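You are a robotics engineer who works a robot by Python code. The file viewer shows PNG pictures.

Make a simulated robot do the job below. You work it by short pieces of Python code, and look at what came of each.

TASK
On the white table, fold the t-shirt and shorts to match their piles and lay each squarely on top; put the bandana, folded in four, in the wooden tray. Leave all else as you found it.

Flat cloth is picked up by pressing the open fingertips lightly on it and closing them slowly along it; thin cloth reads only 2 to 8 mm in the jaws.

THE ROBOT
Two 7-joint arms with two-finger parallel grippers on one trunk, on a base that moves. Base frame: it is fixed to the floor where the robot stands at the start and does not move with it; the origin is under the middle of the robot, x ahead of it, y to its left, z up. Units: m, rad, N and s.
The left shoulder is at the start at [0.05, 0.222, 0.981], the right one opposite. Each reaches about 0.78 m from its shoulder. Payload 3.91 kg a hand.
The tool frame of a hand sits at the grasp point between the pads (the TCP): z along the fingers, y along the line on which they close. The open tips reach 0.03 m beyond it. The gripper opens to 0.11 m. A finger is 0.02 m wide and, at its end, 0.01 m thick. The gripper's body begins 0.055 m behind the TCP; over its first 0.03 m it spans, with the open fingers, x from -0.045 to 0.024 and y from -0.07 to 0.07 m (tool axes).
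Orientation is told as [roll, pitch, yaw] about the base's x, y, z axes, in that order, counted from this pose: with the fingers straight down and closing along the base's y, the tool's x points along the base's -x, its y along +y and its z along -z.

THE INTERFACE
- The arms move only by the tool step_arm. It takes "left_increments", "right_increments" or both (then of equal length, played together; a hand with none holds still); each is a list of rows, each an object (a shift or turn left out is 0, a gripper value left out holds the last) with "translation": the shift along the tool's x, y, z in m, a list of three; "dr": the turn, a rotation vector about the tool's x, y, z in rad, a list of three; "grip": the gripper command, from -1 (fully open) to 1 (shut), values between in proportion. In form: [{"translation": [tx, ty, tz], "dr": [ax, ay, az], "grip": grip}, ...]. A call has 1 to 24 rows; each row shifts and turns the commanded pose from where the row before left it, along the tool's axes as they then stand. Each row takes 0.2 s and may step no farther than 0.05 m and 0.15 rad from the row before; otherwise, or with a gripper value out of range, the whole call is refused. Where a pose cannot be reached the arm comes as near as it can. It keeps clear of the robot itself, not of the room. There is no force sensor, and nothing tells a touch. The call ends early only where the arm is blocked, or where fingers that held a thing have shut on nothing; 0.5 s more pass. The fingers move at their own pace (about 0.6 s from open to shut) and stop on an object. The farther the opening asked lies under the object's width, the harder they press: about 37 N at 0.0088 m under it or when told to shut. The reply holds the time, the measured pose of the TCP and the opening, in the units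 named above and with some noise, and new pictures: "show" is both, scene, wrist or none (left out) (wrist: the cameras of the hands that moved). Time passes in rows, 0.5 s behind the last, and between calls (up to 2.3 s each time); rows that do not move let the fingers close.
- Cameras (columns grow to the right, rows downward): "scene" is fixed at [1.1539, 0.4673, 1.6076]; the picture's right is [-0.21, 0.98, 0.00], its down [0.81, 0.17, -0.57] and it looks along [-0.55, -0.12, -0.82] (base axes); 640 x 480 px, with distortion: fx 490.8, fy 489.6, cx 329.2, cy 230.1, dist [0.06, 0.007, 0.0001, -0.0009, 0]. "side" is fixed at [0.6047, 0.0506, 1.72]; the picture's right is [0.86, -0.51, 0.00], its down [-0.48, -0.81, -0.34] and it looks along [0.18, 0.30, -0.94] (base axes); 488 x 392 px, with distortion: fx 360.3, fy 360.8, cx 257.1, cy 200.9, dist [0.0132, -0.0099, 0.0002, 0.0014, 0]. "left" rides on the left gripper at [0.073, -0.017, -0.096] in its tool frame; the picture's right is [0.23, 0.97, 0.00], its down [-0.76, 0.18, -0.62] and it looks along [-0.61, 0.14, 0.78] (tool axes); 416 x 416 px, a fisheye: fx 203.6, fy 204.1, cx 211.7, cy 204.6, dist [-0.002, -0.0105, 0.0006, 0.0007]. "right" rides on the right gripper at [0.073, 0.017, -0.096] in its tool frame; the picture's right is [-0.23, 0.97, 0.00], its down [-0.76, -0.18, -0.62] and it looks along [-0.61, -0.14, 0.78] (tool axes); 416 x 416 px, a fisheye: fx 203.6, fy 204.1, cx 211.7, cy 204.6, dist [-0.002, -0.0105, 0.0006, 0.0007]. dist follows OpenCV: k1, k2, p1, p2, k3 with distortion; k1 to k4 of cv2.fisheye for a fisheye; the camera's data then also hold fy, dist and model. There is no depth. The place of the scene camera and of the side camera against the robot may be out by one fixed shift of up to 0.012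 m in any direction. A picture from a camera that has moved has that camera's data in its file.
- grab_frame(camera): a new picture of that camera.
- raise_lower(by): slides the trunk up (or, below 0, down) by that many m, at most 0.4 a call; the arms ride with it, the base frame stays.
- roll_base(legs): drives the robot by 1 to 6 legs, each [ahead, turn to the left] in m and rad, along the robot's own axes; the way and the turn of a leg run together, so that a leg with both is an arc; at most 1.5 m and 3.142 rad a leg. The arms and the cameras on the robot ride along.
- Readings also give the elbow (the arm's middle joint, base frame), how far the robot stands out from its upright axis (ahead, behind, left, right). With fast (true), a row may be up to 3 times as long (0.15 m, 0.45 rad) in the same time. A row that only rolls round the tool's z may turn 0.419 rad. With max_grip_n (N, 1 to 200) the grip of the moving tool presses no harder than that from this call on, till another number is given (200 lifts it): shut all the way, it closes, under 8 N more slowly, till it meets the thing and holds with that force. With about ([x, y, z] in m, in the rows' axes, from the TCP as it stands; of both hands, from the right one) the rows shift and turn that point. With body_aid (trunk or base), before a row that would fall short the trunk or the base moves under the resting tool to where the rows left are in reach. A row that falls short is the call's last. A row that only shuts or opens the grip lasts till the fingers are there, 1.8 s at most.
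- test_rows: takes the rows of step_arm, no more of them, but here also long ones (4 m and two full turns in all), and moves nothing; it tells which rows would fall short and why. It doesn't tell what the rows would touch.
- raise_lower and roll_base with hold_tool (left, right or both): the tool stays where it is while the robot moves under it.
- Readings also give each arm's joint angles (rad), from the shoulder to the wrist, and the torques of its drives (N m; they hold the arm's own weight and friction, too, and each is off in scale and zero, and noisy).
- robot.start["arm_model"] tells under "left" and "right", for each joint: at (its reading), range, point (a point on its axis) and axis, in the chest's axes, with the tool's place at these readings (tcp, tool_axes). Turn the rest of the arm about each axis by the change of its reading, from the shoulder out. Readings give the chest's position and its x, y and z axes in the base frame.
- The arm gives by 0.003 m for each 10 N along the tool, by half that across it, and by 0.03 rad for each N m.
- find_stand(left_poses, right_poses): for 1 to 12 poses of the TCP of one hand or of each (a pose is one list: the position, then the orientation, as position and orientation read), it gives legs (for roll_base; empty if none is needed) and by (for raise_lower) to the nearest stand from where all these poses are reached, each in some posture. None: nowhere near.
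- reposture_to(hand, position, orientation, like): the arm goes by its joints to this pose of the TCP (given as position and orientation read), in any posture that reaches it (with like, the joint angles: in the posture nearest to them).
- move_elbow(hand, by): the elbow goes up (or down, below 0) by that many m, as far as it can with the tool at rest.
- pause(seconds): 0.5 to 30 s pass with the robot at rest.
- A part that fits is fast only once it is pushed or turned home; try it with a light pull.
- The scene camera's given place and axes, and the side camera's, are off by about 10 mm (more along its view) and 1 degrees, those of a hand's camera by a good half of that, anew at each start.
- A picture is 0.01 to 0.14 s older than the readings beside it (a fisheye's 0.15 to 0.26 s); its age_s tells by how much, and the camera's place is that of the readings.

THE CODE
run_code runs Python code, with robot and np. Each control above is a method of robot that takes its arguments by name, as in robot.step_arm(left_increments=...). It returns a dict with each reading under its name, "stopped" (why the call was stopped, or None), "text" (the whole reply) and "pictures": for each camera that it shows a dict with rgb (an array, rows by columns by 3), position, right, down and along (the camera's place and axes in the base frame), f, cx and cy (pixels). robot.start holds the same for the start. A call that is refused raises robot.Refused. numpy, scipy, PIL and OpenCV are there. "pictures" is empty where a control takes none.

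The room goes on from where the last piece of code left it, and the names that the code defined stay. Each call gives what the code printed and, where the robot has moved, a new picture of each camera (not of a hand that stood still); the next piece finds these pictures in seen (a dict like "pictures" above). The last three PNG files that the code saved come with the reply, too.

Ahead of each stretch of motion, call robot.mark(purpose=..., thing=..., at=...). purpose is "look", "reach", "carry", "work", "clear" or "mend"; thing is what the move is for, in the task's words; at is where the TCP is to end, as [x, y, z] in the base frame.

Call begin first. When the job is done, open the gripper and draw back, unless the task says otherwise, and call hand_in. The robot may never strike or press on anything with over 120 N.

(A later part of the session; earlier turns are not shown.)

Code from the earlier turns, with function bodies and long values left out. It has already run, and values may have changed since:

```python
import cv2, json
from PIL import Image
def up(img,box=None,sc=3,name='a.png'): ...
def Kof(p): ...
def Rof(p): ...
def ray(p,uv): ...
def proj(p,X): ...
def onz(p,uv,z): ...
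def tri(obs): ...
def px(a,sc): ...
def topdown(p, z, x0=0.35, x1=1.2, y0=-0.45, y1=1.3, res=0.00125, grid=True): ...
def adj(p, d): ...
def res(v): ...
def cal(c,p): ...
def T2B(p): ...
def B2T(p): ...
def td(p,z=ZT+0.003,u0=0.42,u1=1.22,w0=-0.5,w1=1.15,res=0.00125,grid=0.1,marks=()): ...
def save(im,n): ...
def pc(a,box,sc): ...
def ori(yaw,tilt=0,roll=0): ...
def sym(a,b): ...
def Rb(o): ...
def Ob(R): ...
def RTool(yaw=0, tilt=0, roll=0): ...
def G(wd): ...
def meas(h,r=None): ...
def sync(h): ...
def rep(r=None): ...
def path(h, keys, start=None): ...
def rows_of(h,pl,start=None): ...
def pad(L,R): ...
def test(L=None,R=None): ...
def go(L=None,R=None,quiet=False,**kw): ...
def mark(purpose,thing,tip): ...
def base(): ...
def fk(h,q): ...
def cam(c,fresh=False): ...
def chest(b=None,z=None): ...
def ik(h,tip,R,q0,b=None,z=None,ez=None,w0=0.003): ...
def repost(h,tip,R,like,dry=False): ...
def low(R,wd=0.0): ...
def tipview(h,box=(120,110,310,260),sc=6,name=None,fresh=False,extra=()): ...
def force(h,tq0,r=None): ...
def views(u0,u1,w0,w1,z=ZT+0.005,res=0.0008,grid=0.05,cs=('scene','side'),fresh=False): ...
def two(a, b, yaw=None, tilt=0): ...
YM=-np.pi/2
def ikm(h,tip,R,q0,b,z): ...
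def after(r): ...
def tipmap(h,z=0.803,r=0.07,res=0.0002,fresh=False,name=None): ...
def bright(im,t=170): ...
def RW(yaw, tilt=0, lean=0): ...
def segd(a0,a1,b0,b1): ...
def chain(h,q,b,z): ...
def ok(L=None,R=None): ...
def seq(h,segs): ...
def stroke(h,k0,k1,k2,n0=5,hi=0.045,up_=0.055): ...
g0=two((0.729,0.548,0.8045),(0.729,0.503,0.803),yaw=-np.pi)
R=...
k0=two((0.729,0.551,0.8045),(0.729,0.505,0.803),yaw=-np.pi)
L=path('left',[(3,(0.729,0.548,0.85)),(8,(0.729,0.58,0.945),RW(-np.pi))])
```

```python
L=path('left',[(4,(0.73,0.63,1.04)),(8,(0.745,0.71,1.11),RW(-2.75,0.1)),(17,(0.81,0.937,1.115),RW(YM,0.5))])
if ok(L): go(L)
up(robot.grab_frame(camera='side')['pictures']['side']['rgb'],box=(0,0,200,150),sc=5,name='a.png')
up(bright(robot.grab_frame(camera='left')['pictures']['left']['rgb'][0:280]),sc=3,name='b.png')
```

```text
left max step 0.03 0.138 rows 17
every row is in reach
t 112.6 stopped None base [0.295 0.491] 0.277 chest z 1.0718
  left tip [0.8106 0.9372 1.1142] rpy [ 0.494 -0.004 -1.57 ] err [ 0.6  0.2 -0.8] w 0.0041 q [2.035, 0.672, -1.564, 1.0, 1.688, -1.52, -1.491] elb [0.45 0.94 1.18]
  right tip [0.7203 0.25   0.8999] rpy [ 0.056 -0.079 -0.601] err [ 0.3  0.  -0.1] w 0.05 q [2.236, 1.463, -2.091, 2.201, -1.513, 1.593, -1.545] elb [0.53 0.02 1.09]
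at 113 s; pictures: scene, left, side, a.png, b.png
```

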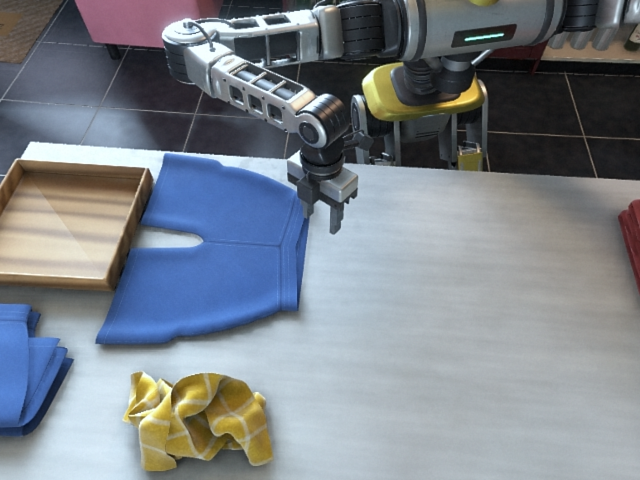

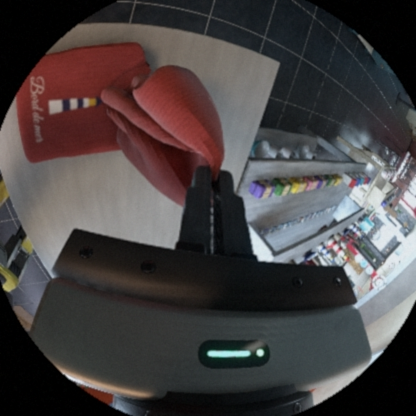

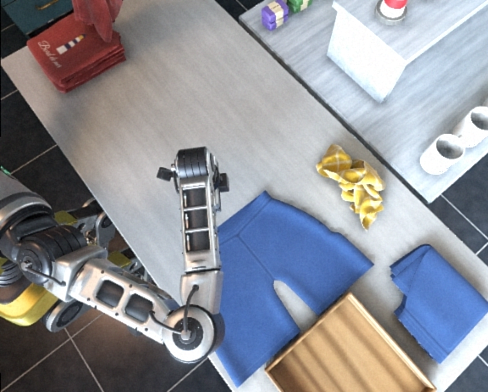

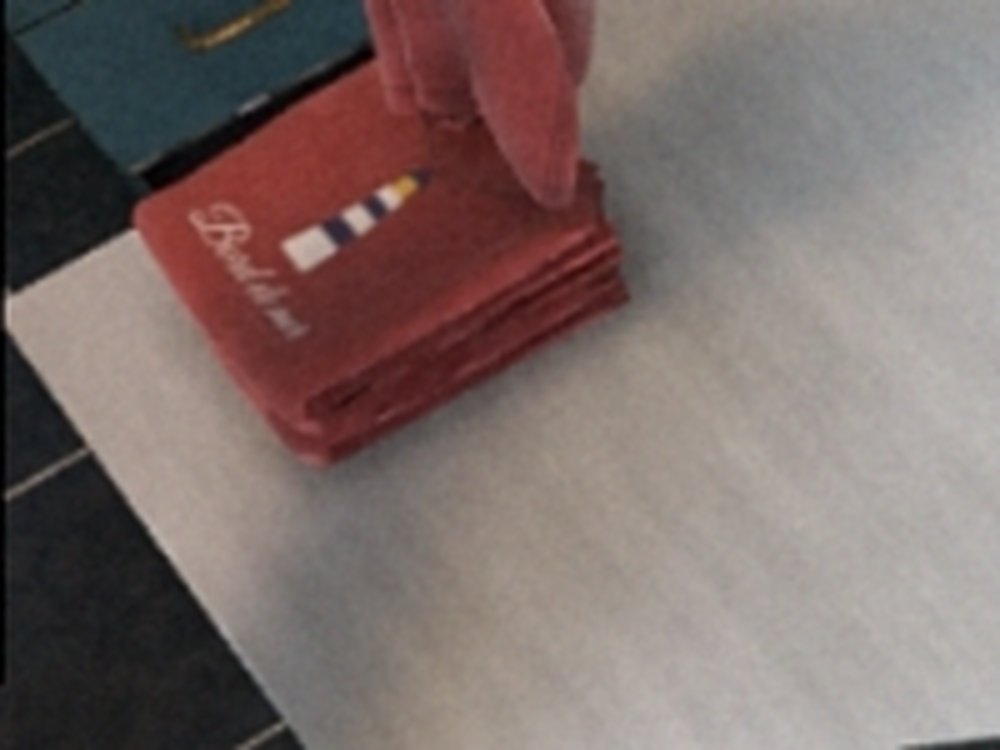

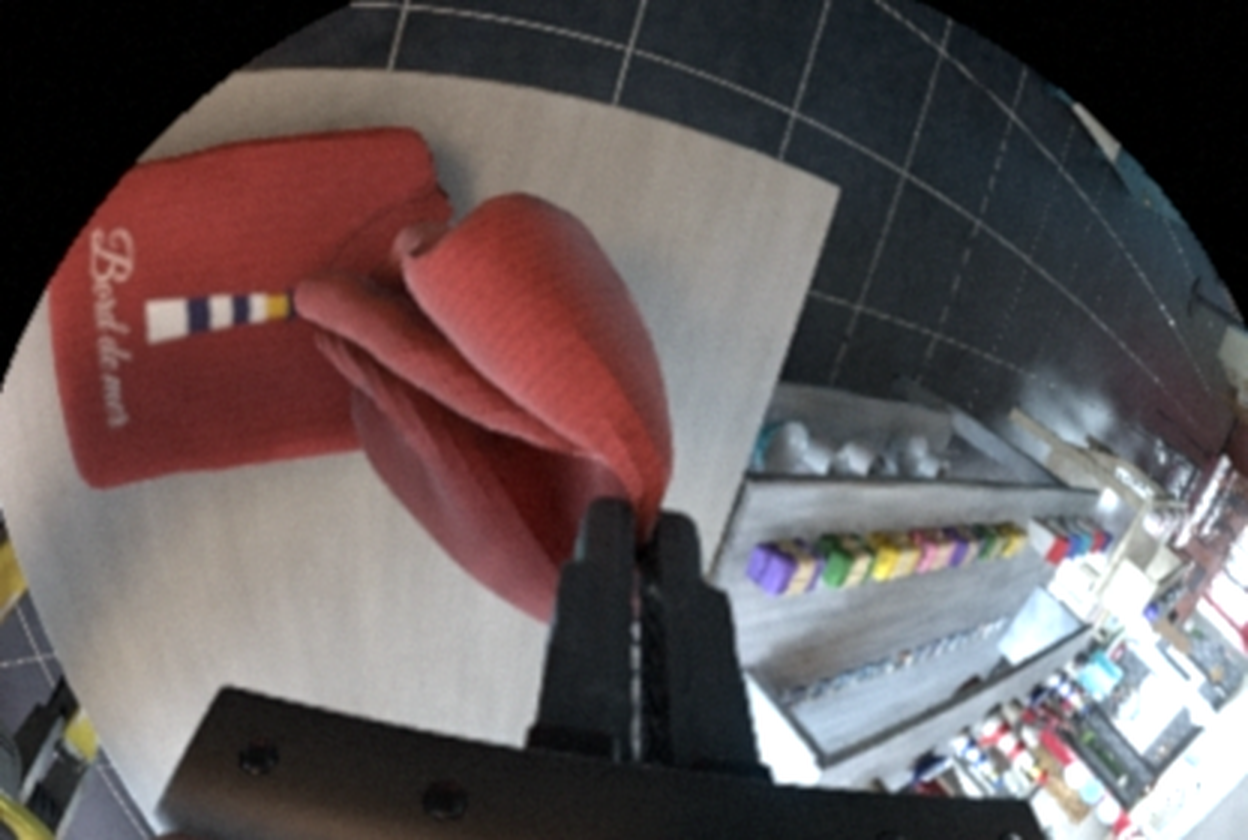

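```python
cs_=cam('side',True); cl_=cam('left',True)
print('cam',B2T(cl_['position']).round(3))
im=bright(cl_['rgb'][0:280]); im=np.array(Image.fromarray(im).resize((416*3,280*3),Image.LANCZOS))
for nm,a,col in [('lobe',(555,203),(0,255,0)),('b1',(390,108),(0,255,255)),('b2',(450,125),(255,255,0))]:
    d=ray(cs_,[px(a,5)])[0]; o=cs_['position']
    for z in np.arange(0.86,1.12,0.04):
        X=o+d*(z-o[2])/d[2]; uv=(proj(cl_,X)[0]+.5)*3; cv2.circle(im,tuple(int(x) for x in uv),3,col,-1); cv2.putText(im,'%.2f'%z,tuple(int(x)+4 for x in uv),0,0.4,col,1)
    print(nm,[B2T(o+d*(z-o[2])/d[2]).round(3).tolist() for z in (0.88,0.96,1.04)])
save(im,'a.png')
for a in [(410,240),(300,300),(320,340),(520,195)]:
    print(a,[B2T(onz(cl_,[px(a,3)],z))[0].round(3).tolist() for z in (0.9,0.98,1.06)])
```

```text
cam [0.734 1.01  1.218]
lobe [[0.781, 0.842, 0.88], [0.764, 0.758, 0.96], [0.747, 0.674, 1.04]]
b1 [[0.743, 0.965, 0.88], [0.729, 0.869, 0.96], [0.716, 0.773, 1.04]]
b2 [[0.764, 0.931, 0.88], [0.748, 0.839, 0.96], [0.733, 0.746, 1.04]]
(410, 240) [[0.788, 0.975, 0.9], [0.774, 0.984, 0.98], [0.761, 0.993, 1.06]]
(300, 300) [[0.734, 0.945, 0.9], [0.734, 0.962, 0.98], [0.734, 0.978, 1.06]]
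(320, 340) [[0.746, 0.924, 0.9], [0.743, 0.945, 0.98], [0.74, 0.967, 1.06]]
(520, 195) [[0.84, 1.004, 0.9], [0.814, 1.005, 0.98], [0.787, 1.007, 1.06]]
at 115 s; pictures: a.png
```

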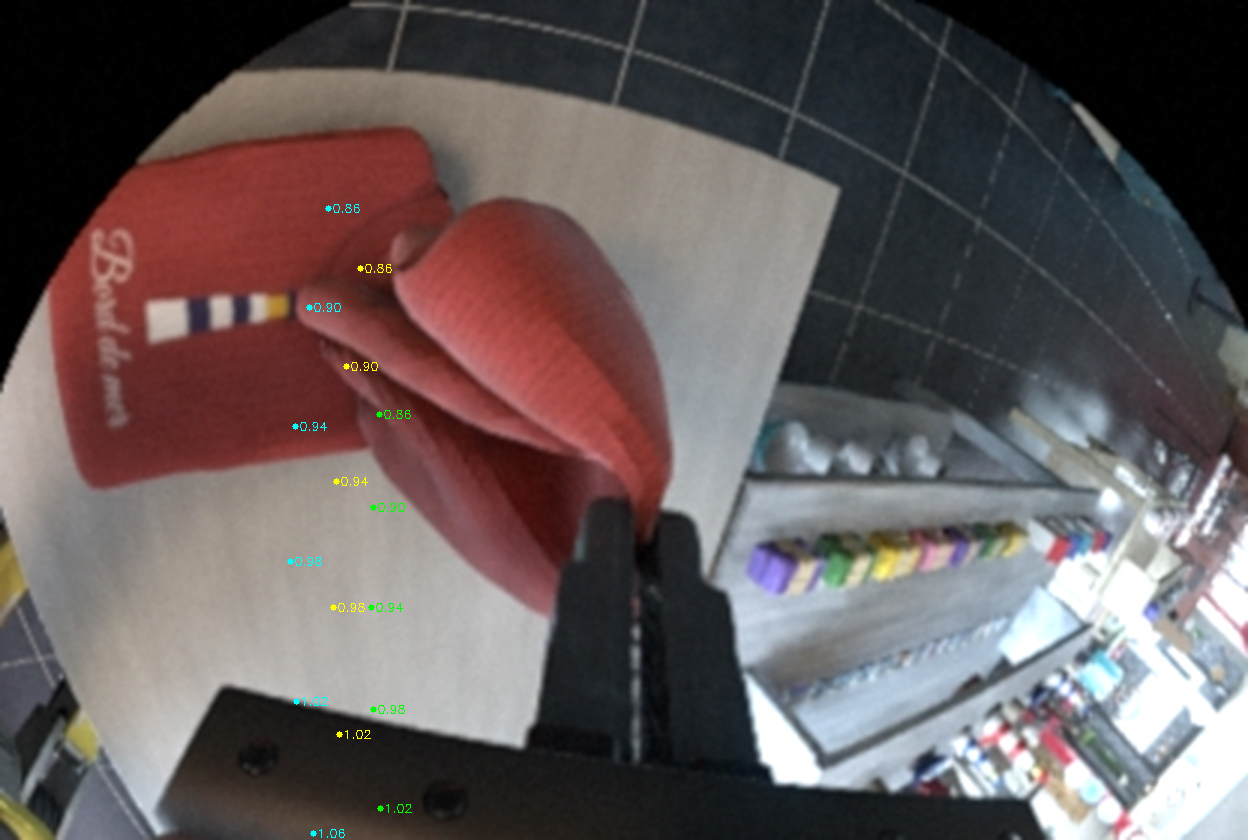

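```python
mark('mend','t-shirt',(0.78,0.67,0.815))
L=path('left',[(6,(0.72,0.80,1.11),RW(YM,0.1)),(12,(0.62,0.67,1.09),RW(YM,-0.3))])
if ok(L): go(L)
up(robot.grab_frame(camera='scene')['pictures']['scene']['rgb'],box=(440,0,640,240),sc=4,name='a.png')
up(bright(robot.grab_frame(camera='left')['pictures']['left']['rgb'][0:280]),sc=3,name='b.png')
```

```text
left max step 0.027 0.067 rows 12
every row is in reach
t 117.8 stopped None base [0.295 0.491] 0.277 chest z 1.0717
  left tip [0.6199 0.6706 1.0895] rpy [-0.3   0.   -1.57] err [-0.1  0.6 -0.5] w 0.0041 q [2.264, 0.358, -1.782, 1.449, 2.428, -1.908, -0.733] elb [0.47 0.86 1.25]
  right tip [0.7204 0.2503 0.8997] rpy [ 0.054 -0.079 -0.601] err [ 0.4  0.3 -0.3] w 0.05 q [2.236, 1.463, -2.091, 2.201, -1.513, 1.593, -1.543] elb [0.53 0.02 1.09]
at 118 s; pictures: scene, left, side, a.png, b.png
```

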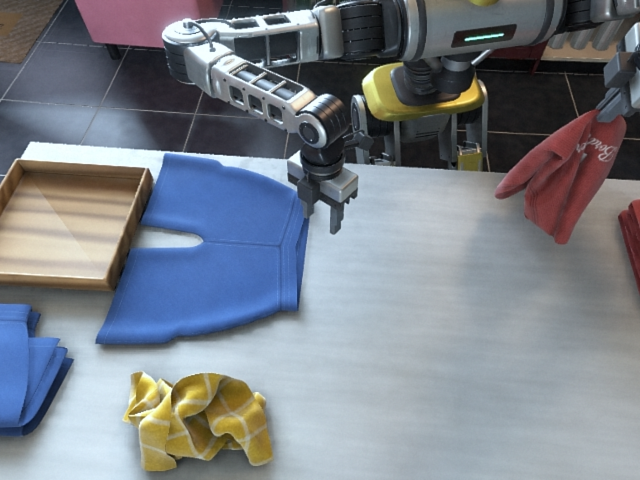

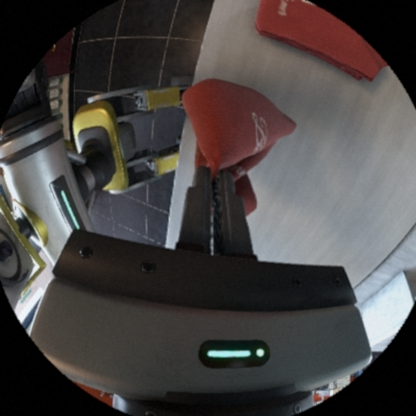

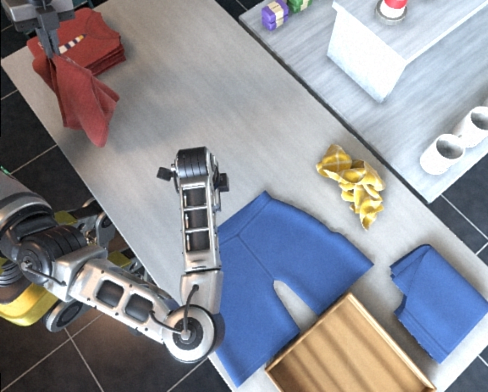

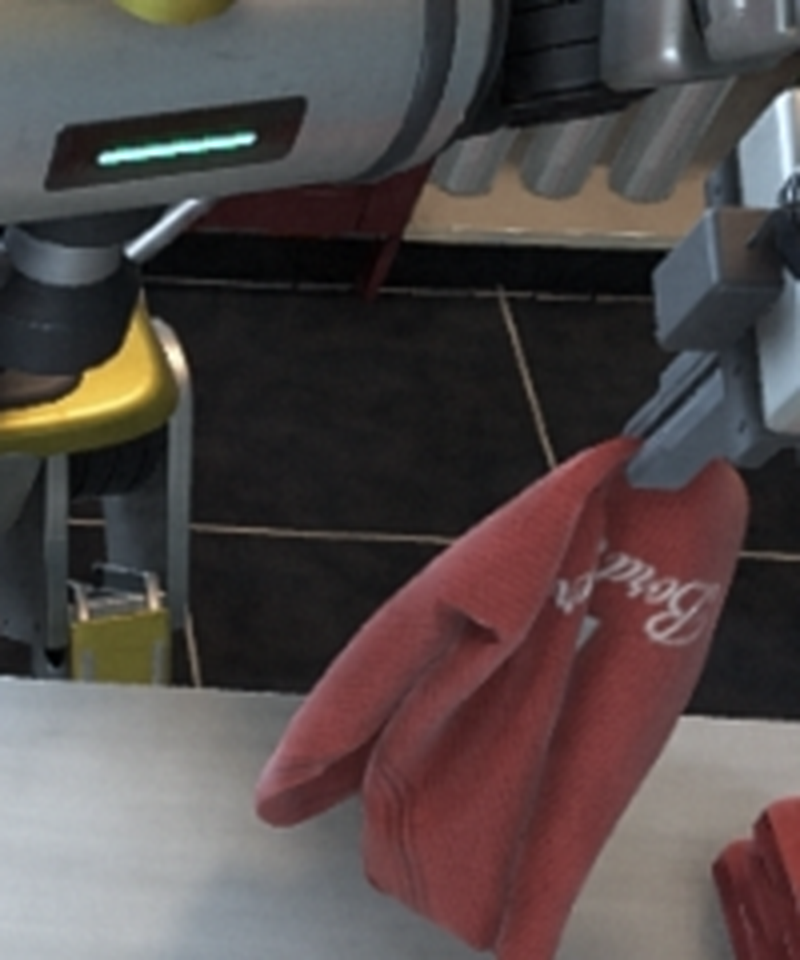

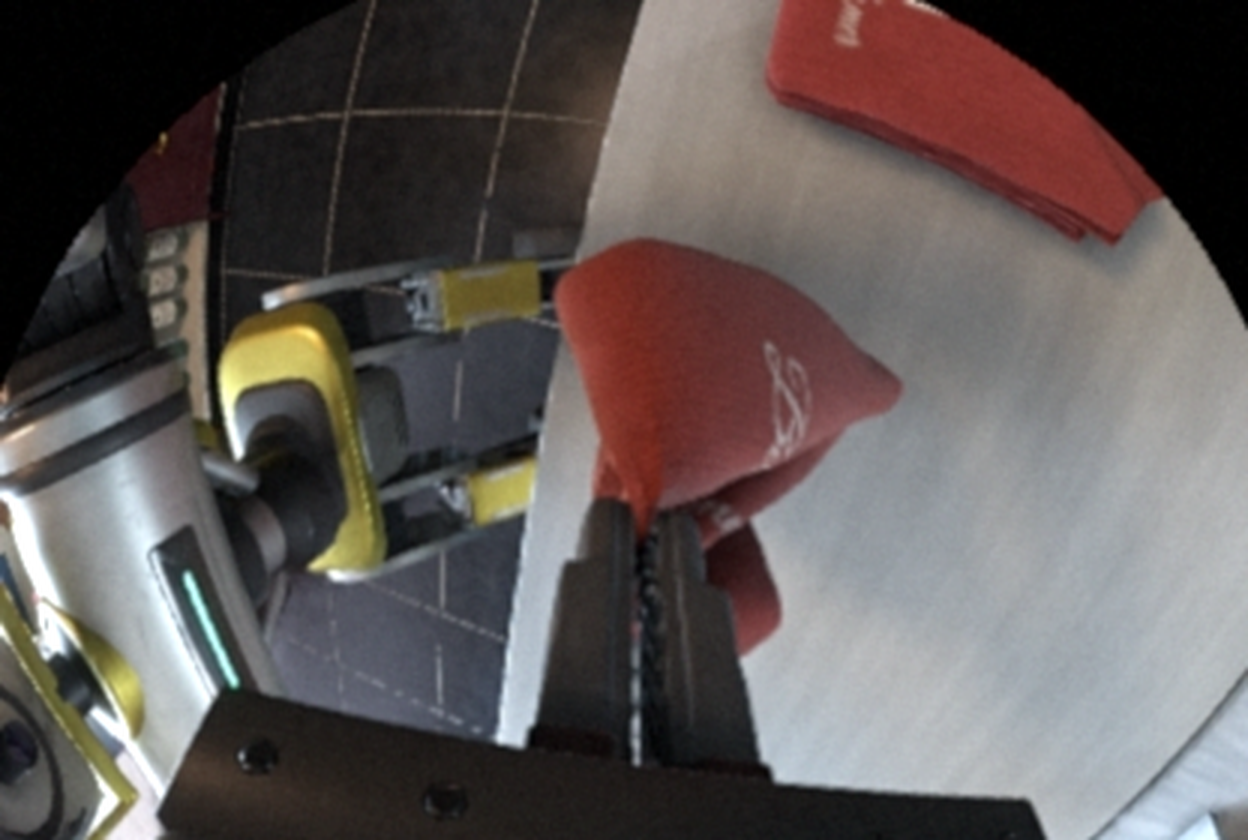

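```python
cs_=cam('side',True); cc_=cam('scene',True)
up(cs_['rgb'],box=(10,30,140,160),sc=8,name='a.png')
up(cc_['rgb'],box=(480,90,640,260),sc=7,name='b.png')
```

```text
at 121 s; pictures: a.png, b.png
```

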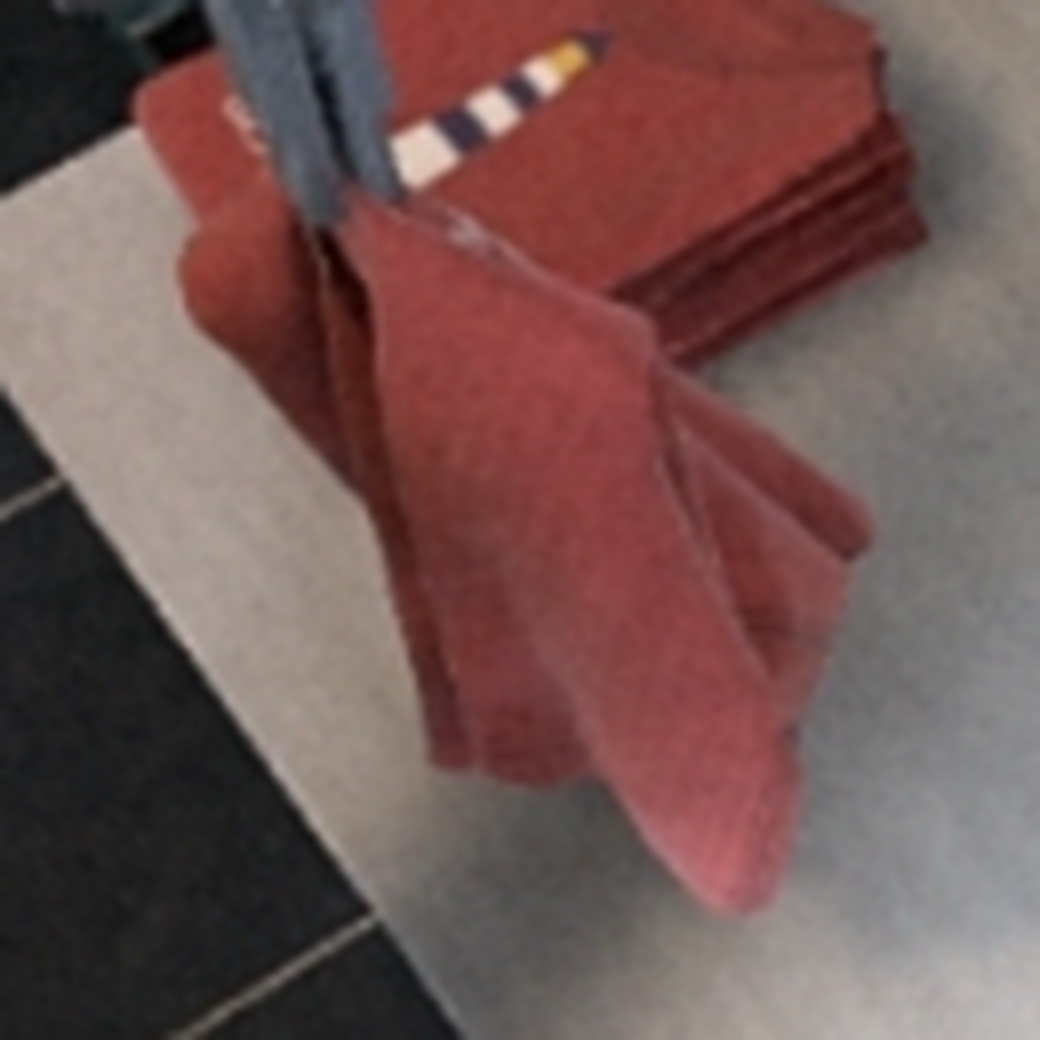

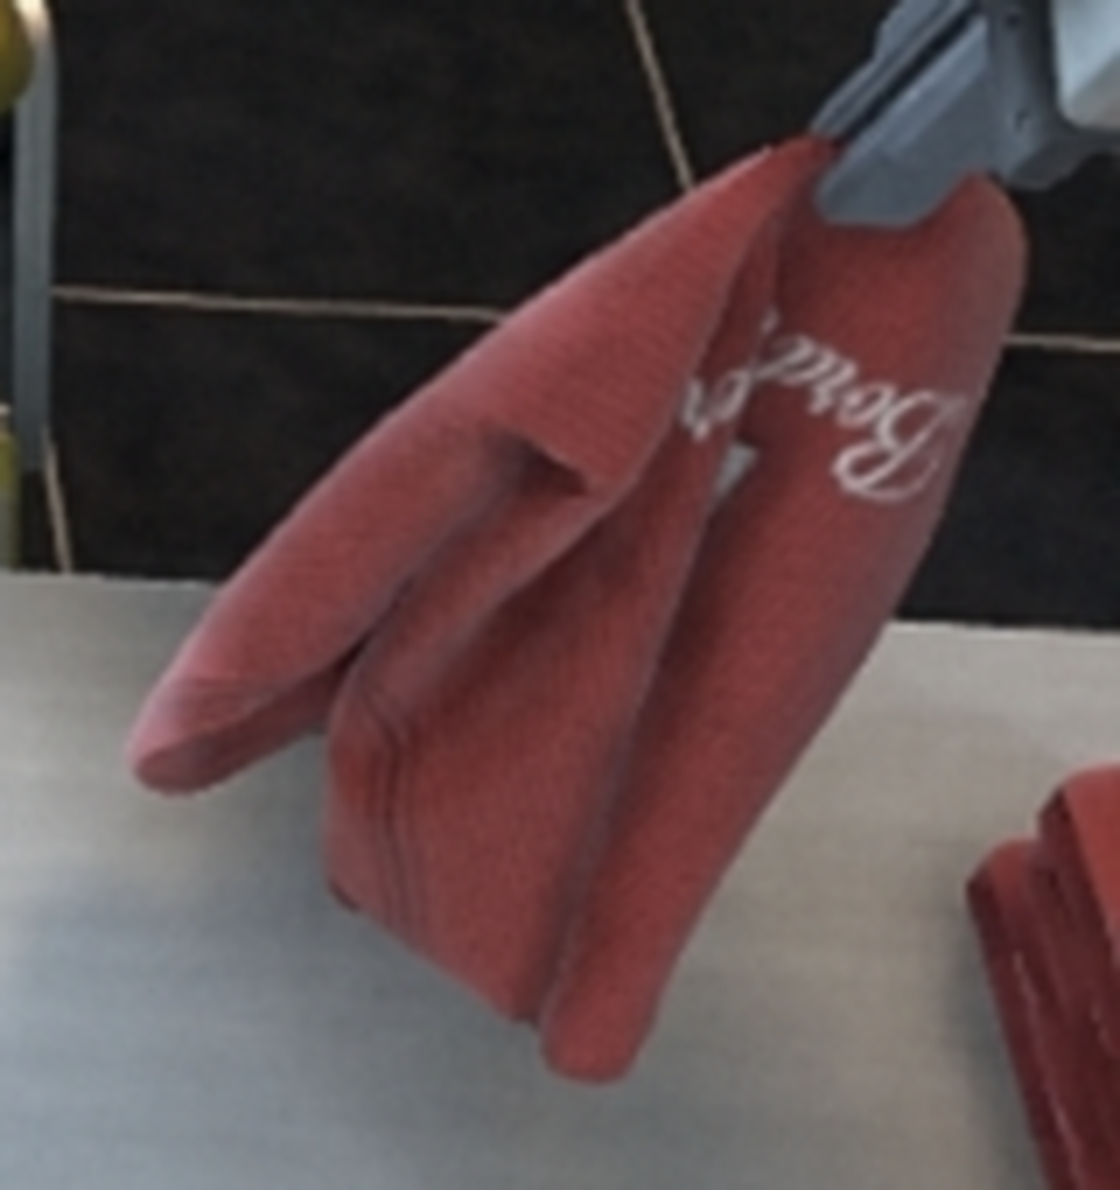

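```python
for n,a,b in [('top right corner',(590,490),(650,330)),('hem right',(160,785),(750,905)),('flap bottom',(340,895),(790,735)),('pleat bottom',(530,1020),(845,565)),('left lobe',(595,1075),(865,540)),('left top',(1000,190),(190,250))]:
    X,e=tri([(cc_,pc(a,(480,90),7)),(cs_,pc(b,(10,30),8))]); print(n,B2T(X).round(3),round(e,4))
for a in [(450,765),(540,780)]: print(a,[B2T(onz(cs_,[pc(a,(10,30),8)],z))[0].round(3).tolist() for z in (0.85,0.87,0.89)])
```

```text
top right corner [0.666 0.627 1.037] 0.0022
hem right [0.587 0.605 0.827] 0.0002
flap bottom [0.633 0.644 0.84 ] 0.0003
pleat bottom [0.684 0.678 0.856] 0.0002
left lobe [0.695 0.694 0.847] 0.0027
left top [0.578 0.727 1.048] 0.0011
(450, 765) [[0.536, 0.7, 0.85], [0.538, 0.683, 0.87], [0.539, 0.666, 0.89]]
(540, 780) [[0.557, 0.675, 0.85], [0.558, 0.659, 0.87], [0.559, 0.642, 0.89]]
at 121 s; pictures: none, as the robot has not moved
```

```python
L=path('left',[(3,(0.57,0.67,1.085),RW(YM,-0.15)),(7,(0.635,0.67,1.035),RW(YM,-0.15)),(12,(0.715,0.67,0.945),RW(YM,-0.15)),(17,(0.78,0.67,0.86),RW(YM,-0.15)),(20,(0.805,0.67,0.83),RW(YM,-0.12))])
if ok(L): go(L)
views(0.45,0.95,0.42,0.92,fresh=True,res=0.0006)
up(bright(robot.grab_frame(camera='left')['pictures']['left']['rgb'][0:280]),sc=3,name='b.png')
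```

```text
left max step 0.028 0.05 rows 20
every row is in reach
t 126.3 stopped None base [0.295 0.491] 0.277 chest z 1.0717
  left tip [0.8042 0.6698 0.8288] rpy [-0.126  0.005 -1.571] err [-0.8 -0.2 -1.2] w 0.0041 q [1.689, 0.01, -1.972, 0.831, 1.988, -1.477, -1.1] elb [0.57 0.78 1.1 ]
  right tip [0.7203 0.2502 0.8997] rpy [ 0.054 -0.079 -0.601] err [ 0.3  0.2 -0.3] w 0.05 q [2.236, 1.463, -2.091, 2.201, -1.513, 1.593, -1.543] elb [0.53 0.02 1.09]
at 127 s; pictures: scene, left, side, v_scene.png, v_side.png, b.png
```

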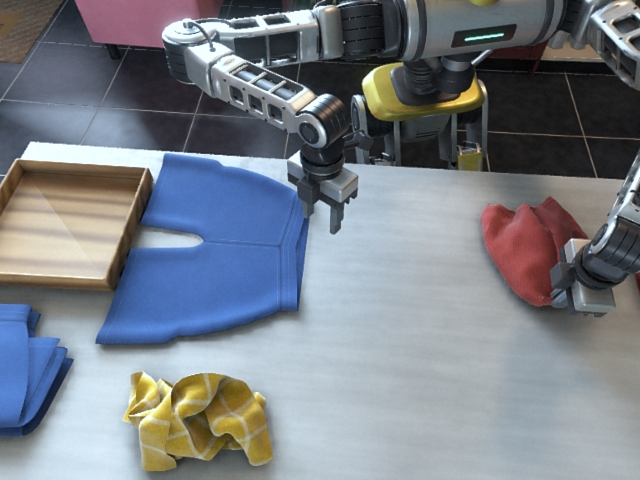

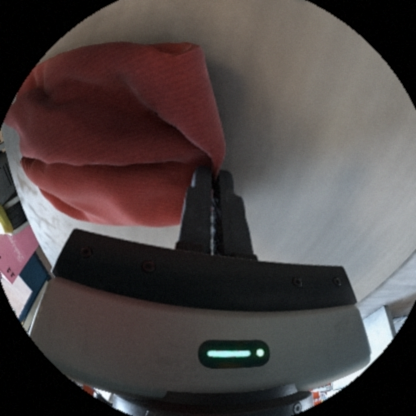

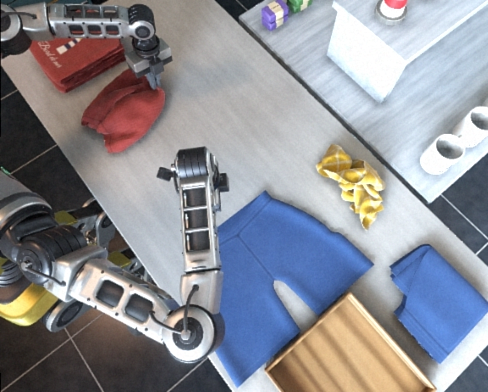

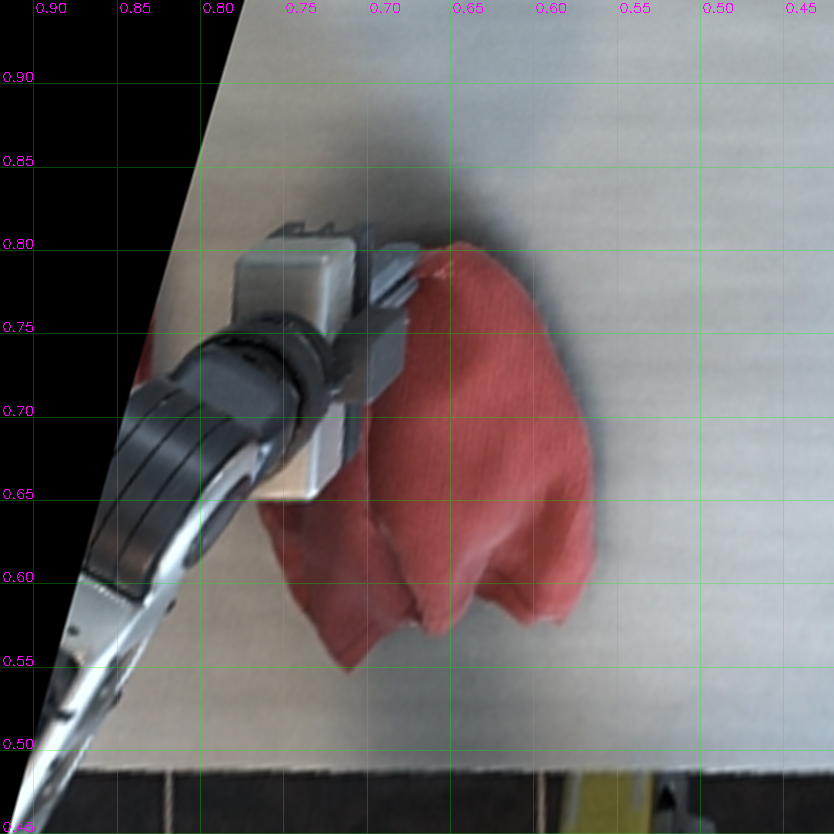

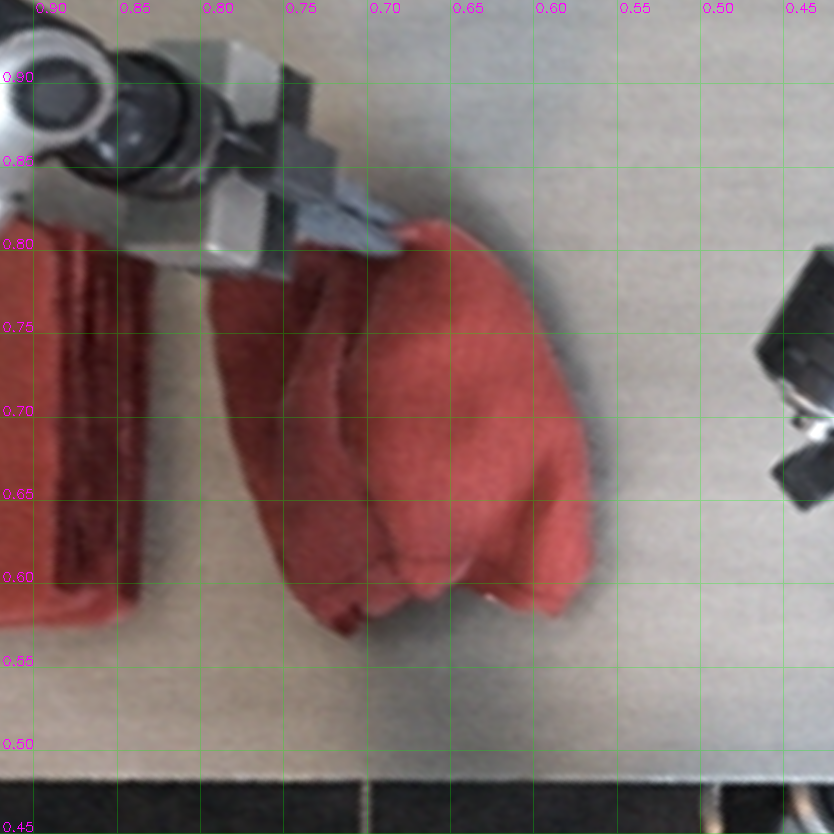

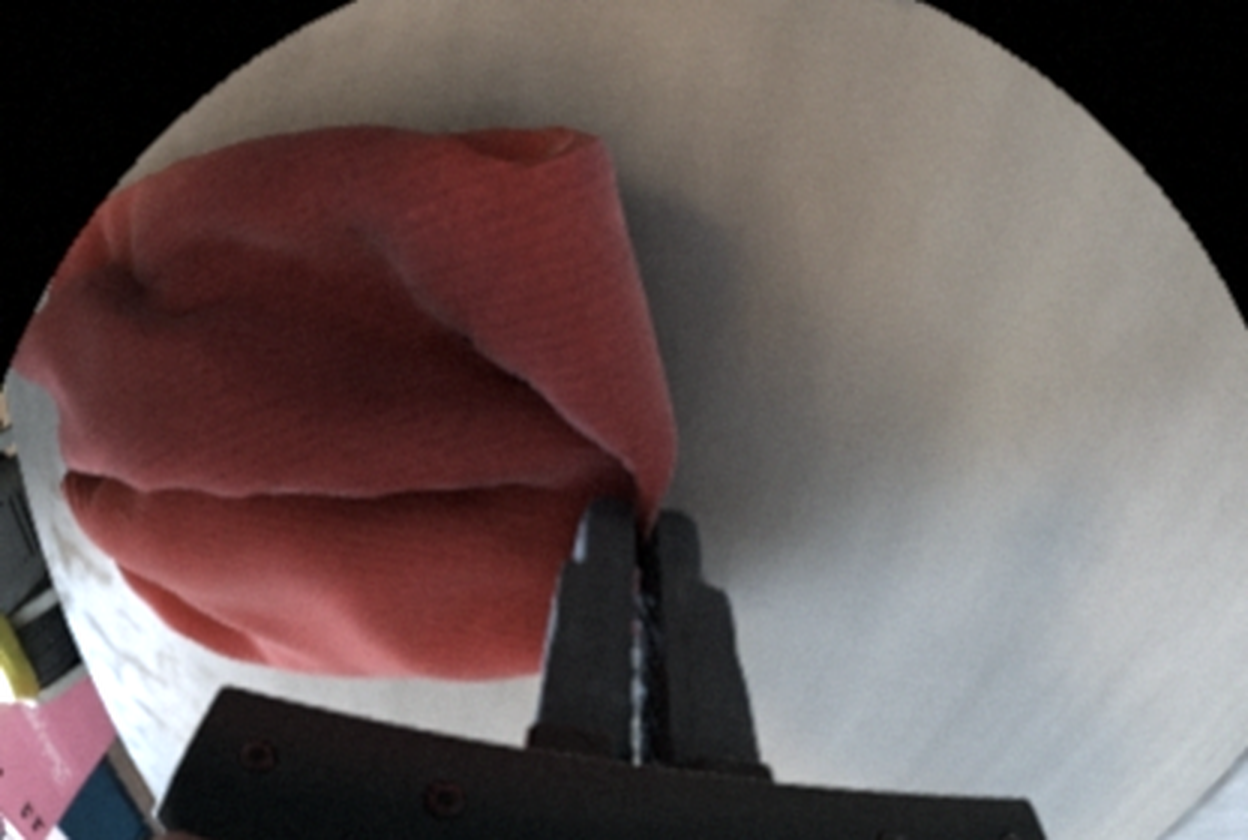

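```python
L=path('left',[(2,(0.808,0.67,0.828),None,0.025),(5,(0.80,0.68,0.89),RW(YM,0)),(12,(0.63,0.735,0.92),RW(YM,0),0.04)])
if ok(L): go(L)
views(0.45,0.95,0.42,0.92,fresh=True,res=0.0006)
up(bright(robot.grab_frame(camera='left')['pictures']['left']['rgb'][0:280]),sc=3,name='b.png')
```

```text
left max step 0.039 0.04 rows 12
every row is in reach
t 130.6 stopped None base [0.295 0.491] 0.277 chest z 1.0721
  left tip [0.6296 0.7359 0.9196] rpy [-0.002 -0.004 -1.571] err [-0.4  0.9 -0.4] w 0.04 q [2.122, 0.695, -1.997, 1.981, 1.941, -1.365, -0.691] elb [0.43 0.94 1.19]
  right tip [0.7203 0.2501 0.8996] rpy [ 0.054 -0.079 -0.601] err [ 0.3  0.1 -0.4] w 0.05 q [2.234, 1.463, -2.091, 2.201, -1.513, 1.592, -1.545] elb [0.53 0.02 1.1 ]
at 131 s; pictures: scene, left, side, v_scene.png, v_side.png, b.png
```

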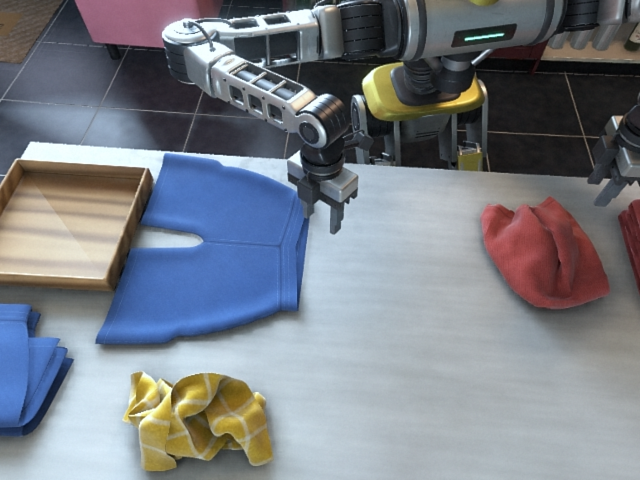

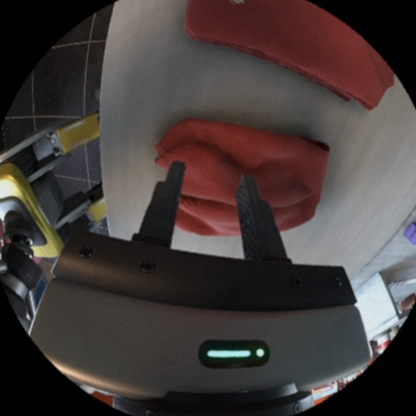

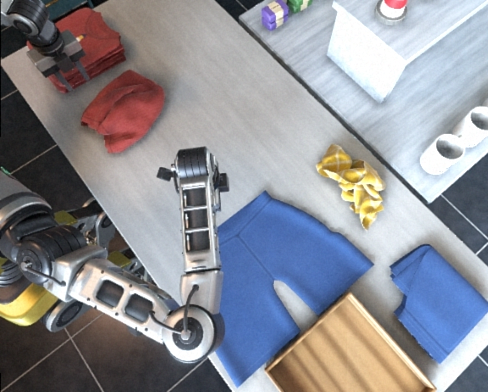

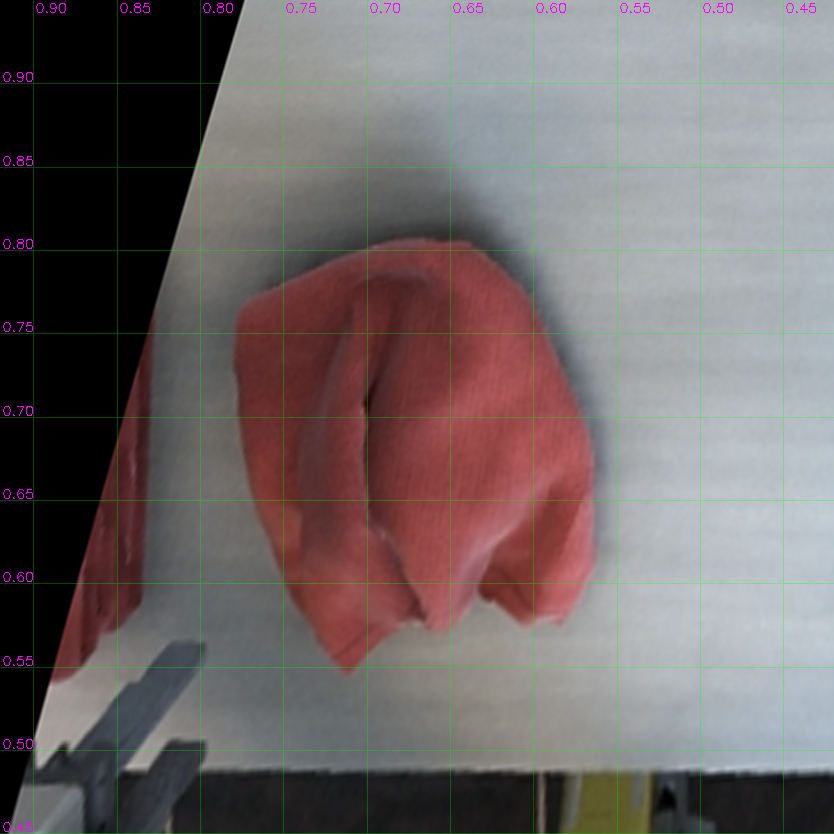

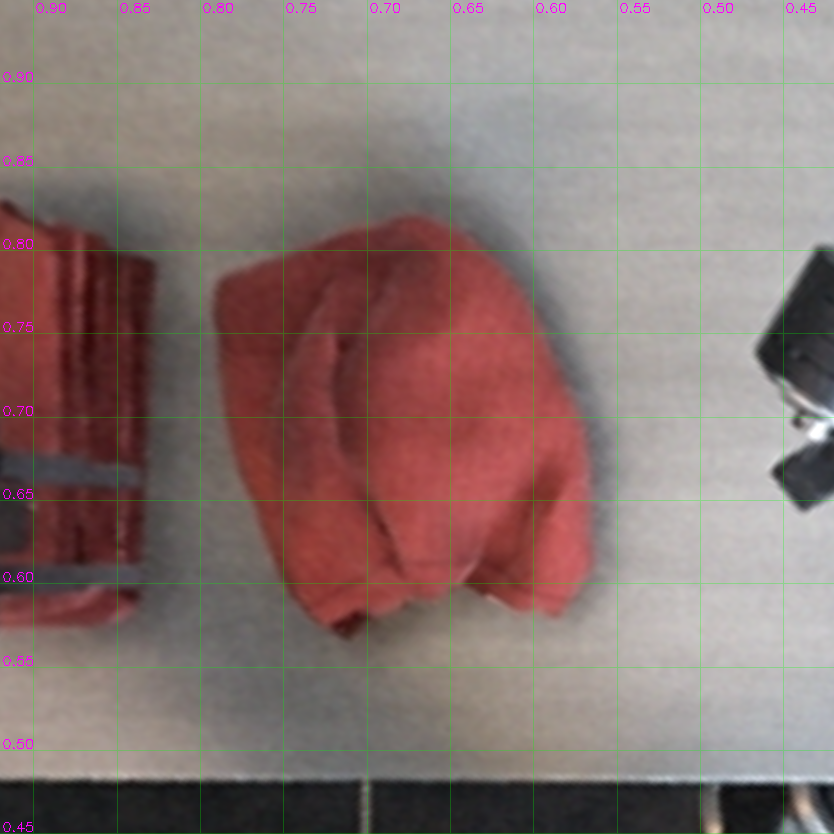

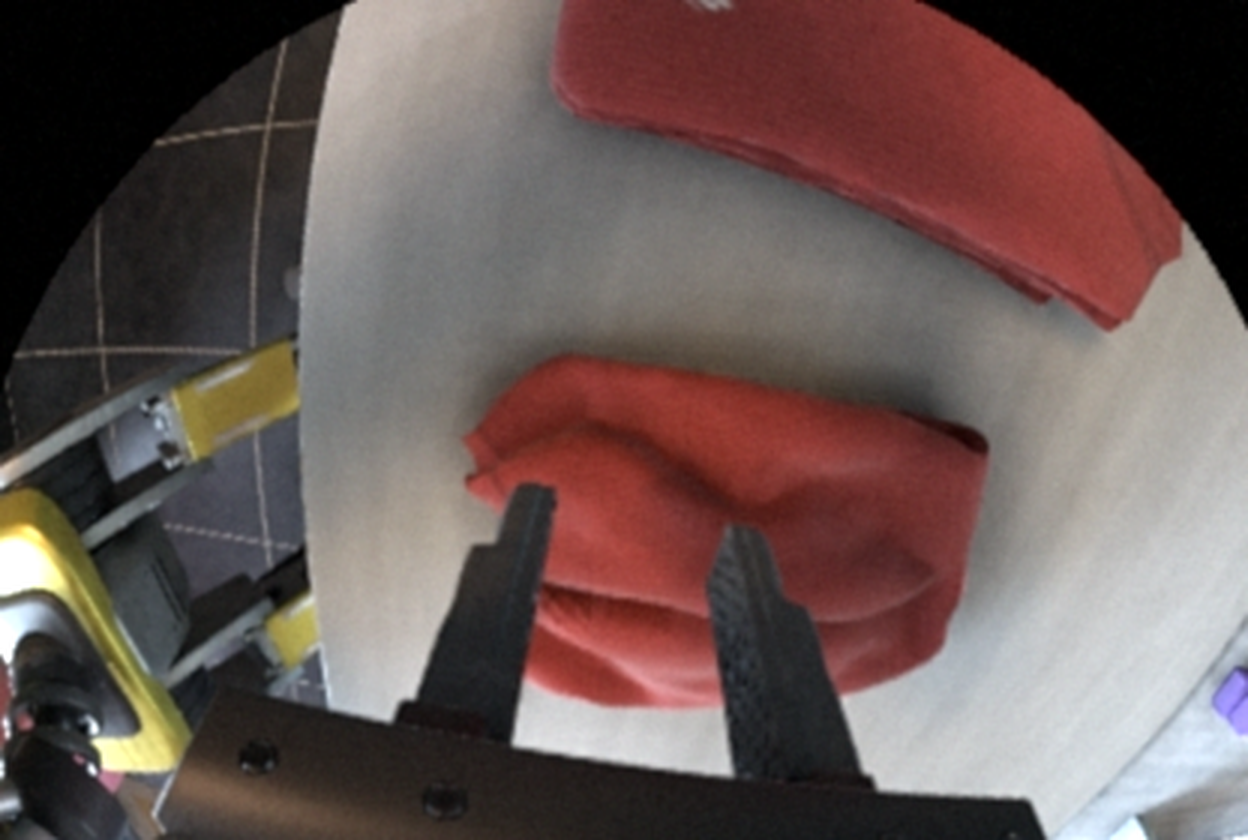

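```python
r=robot.roll_base(legs=[[-0.085,0]]); after(r)
R=path('right',[(6,(0.59,0.43,0.90),RW(-0.2,0.25),0.08),(11,(0.555,0.575,0.875),RW(0,0.4),0.10)])
L=path('left',[(8,(0.56,0.755,0.90),RW(YM,0,-0.25),0.05)])
if ok(L,R): go(L,R)
up(bright(robot.grab_frame(camera='right')['pictures']['right']['rgb'][40:290,100:416]),sc=4,name='a.png')
up(bright(robot.grab_frame(camera='left')['pictures']['left']['rgb'][60:280,100:380]),sc=4,name='b.png')
```

```text
t 131.9 stopped None base [0.211 0.464] 0.273 chest z 1.0724
  left tip [0.5496 0.712  0.9198] rpy [-0.002  0.    -1.575] err [0. 0. 0.] w 0.04 q [2.138, 0.686, -2.016, 1.981, 1.95, -1.351, -0.695] elb [0.36 0.92 1.2 ]
  right tip [0.6397 0.2269 0.8998] rpy [ 0.058 -0.084 -0.603] err [0. 0. 0.] w 0.05 q [2.234, 1.463, -2.091, 2.204, -1.52, 1.588, -1.539] elb [ 0.45 -0.    1.1 ]
left max step 0.007 0.031 rows 11
right max step 0.037 0.071 rows 11
every row is in reach
t 134.6 stopped None base [0.211 0.464] 0.273 chest z 1.0726
  left tip [0.5601 0.7551 0.8997] rpy [ 0.003 -0.251 -1.571] err [ 0.1  0.1 -0.3] w 0.049 q [2.018, 0.913, -2.004, 1.88, 2.019, -1.283, -1.004] elb [0.31 0.96 1.15]
  right tip [0.5548 0.575  0.8746] rpy [ 0.002 -0.396 -0.004] err [-0.2 -0.  -0.4] w 0.1 q [2.014, 0.07, -1.899, 2.033, -1.621, 1.353, -0.925] elb [0.59 0.34 1.2 ]
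at 135 s; pictures: scene, right, left, side, a.png, b.png
```

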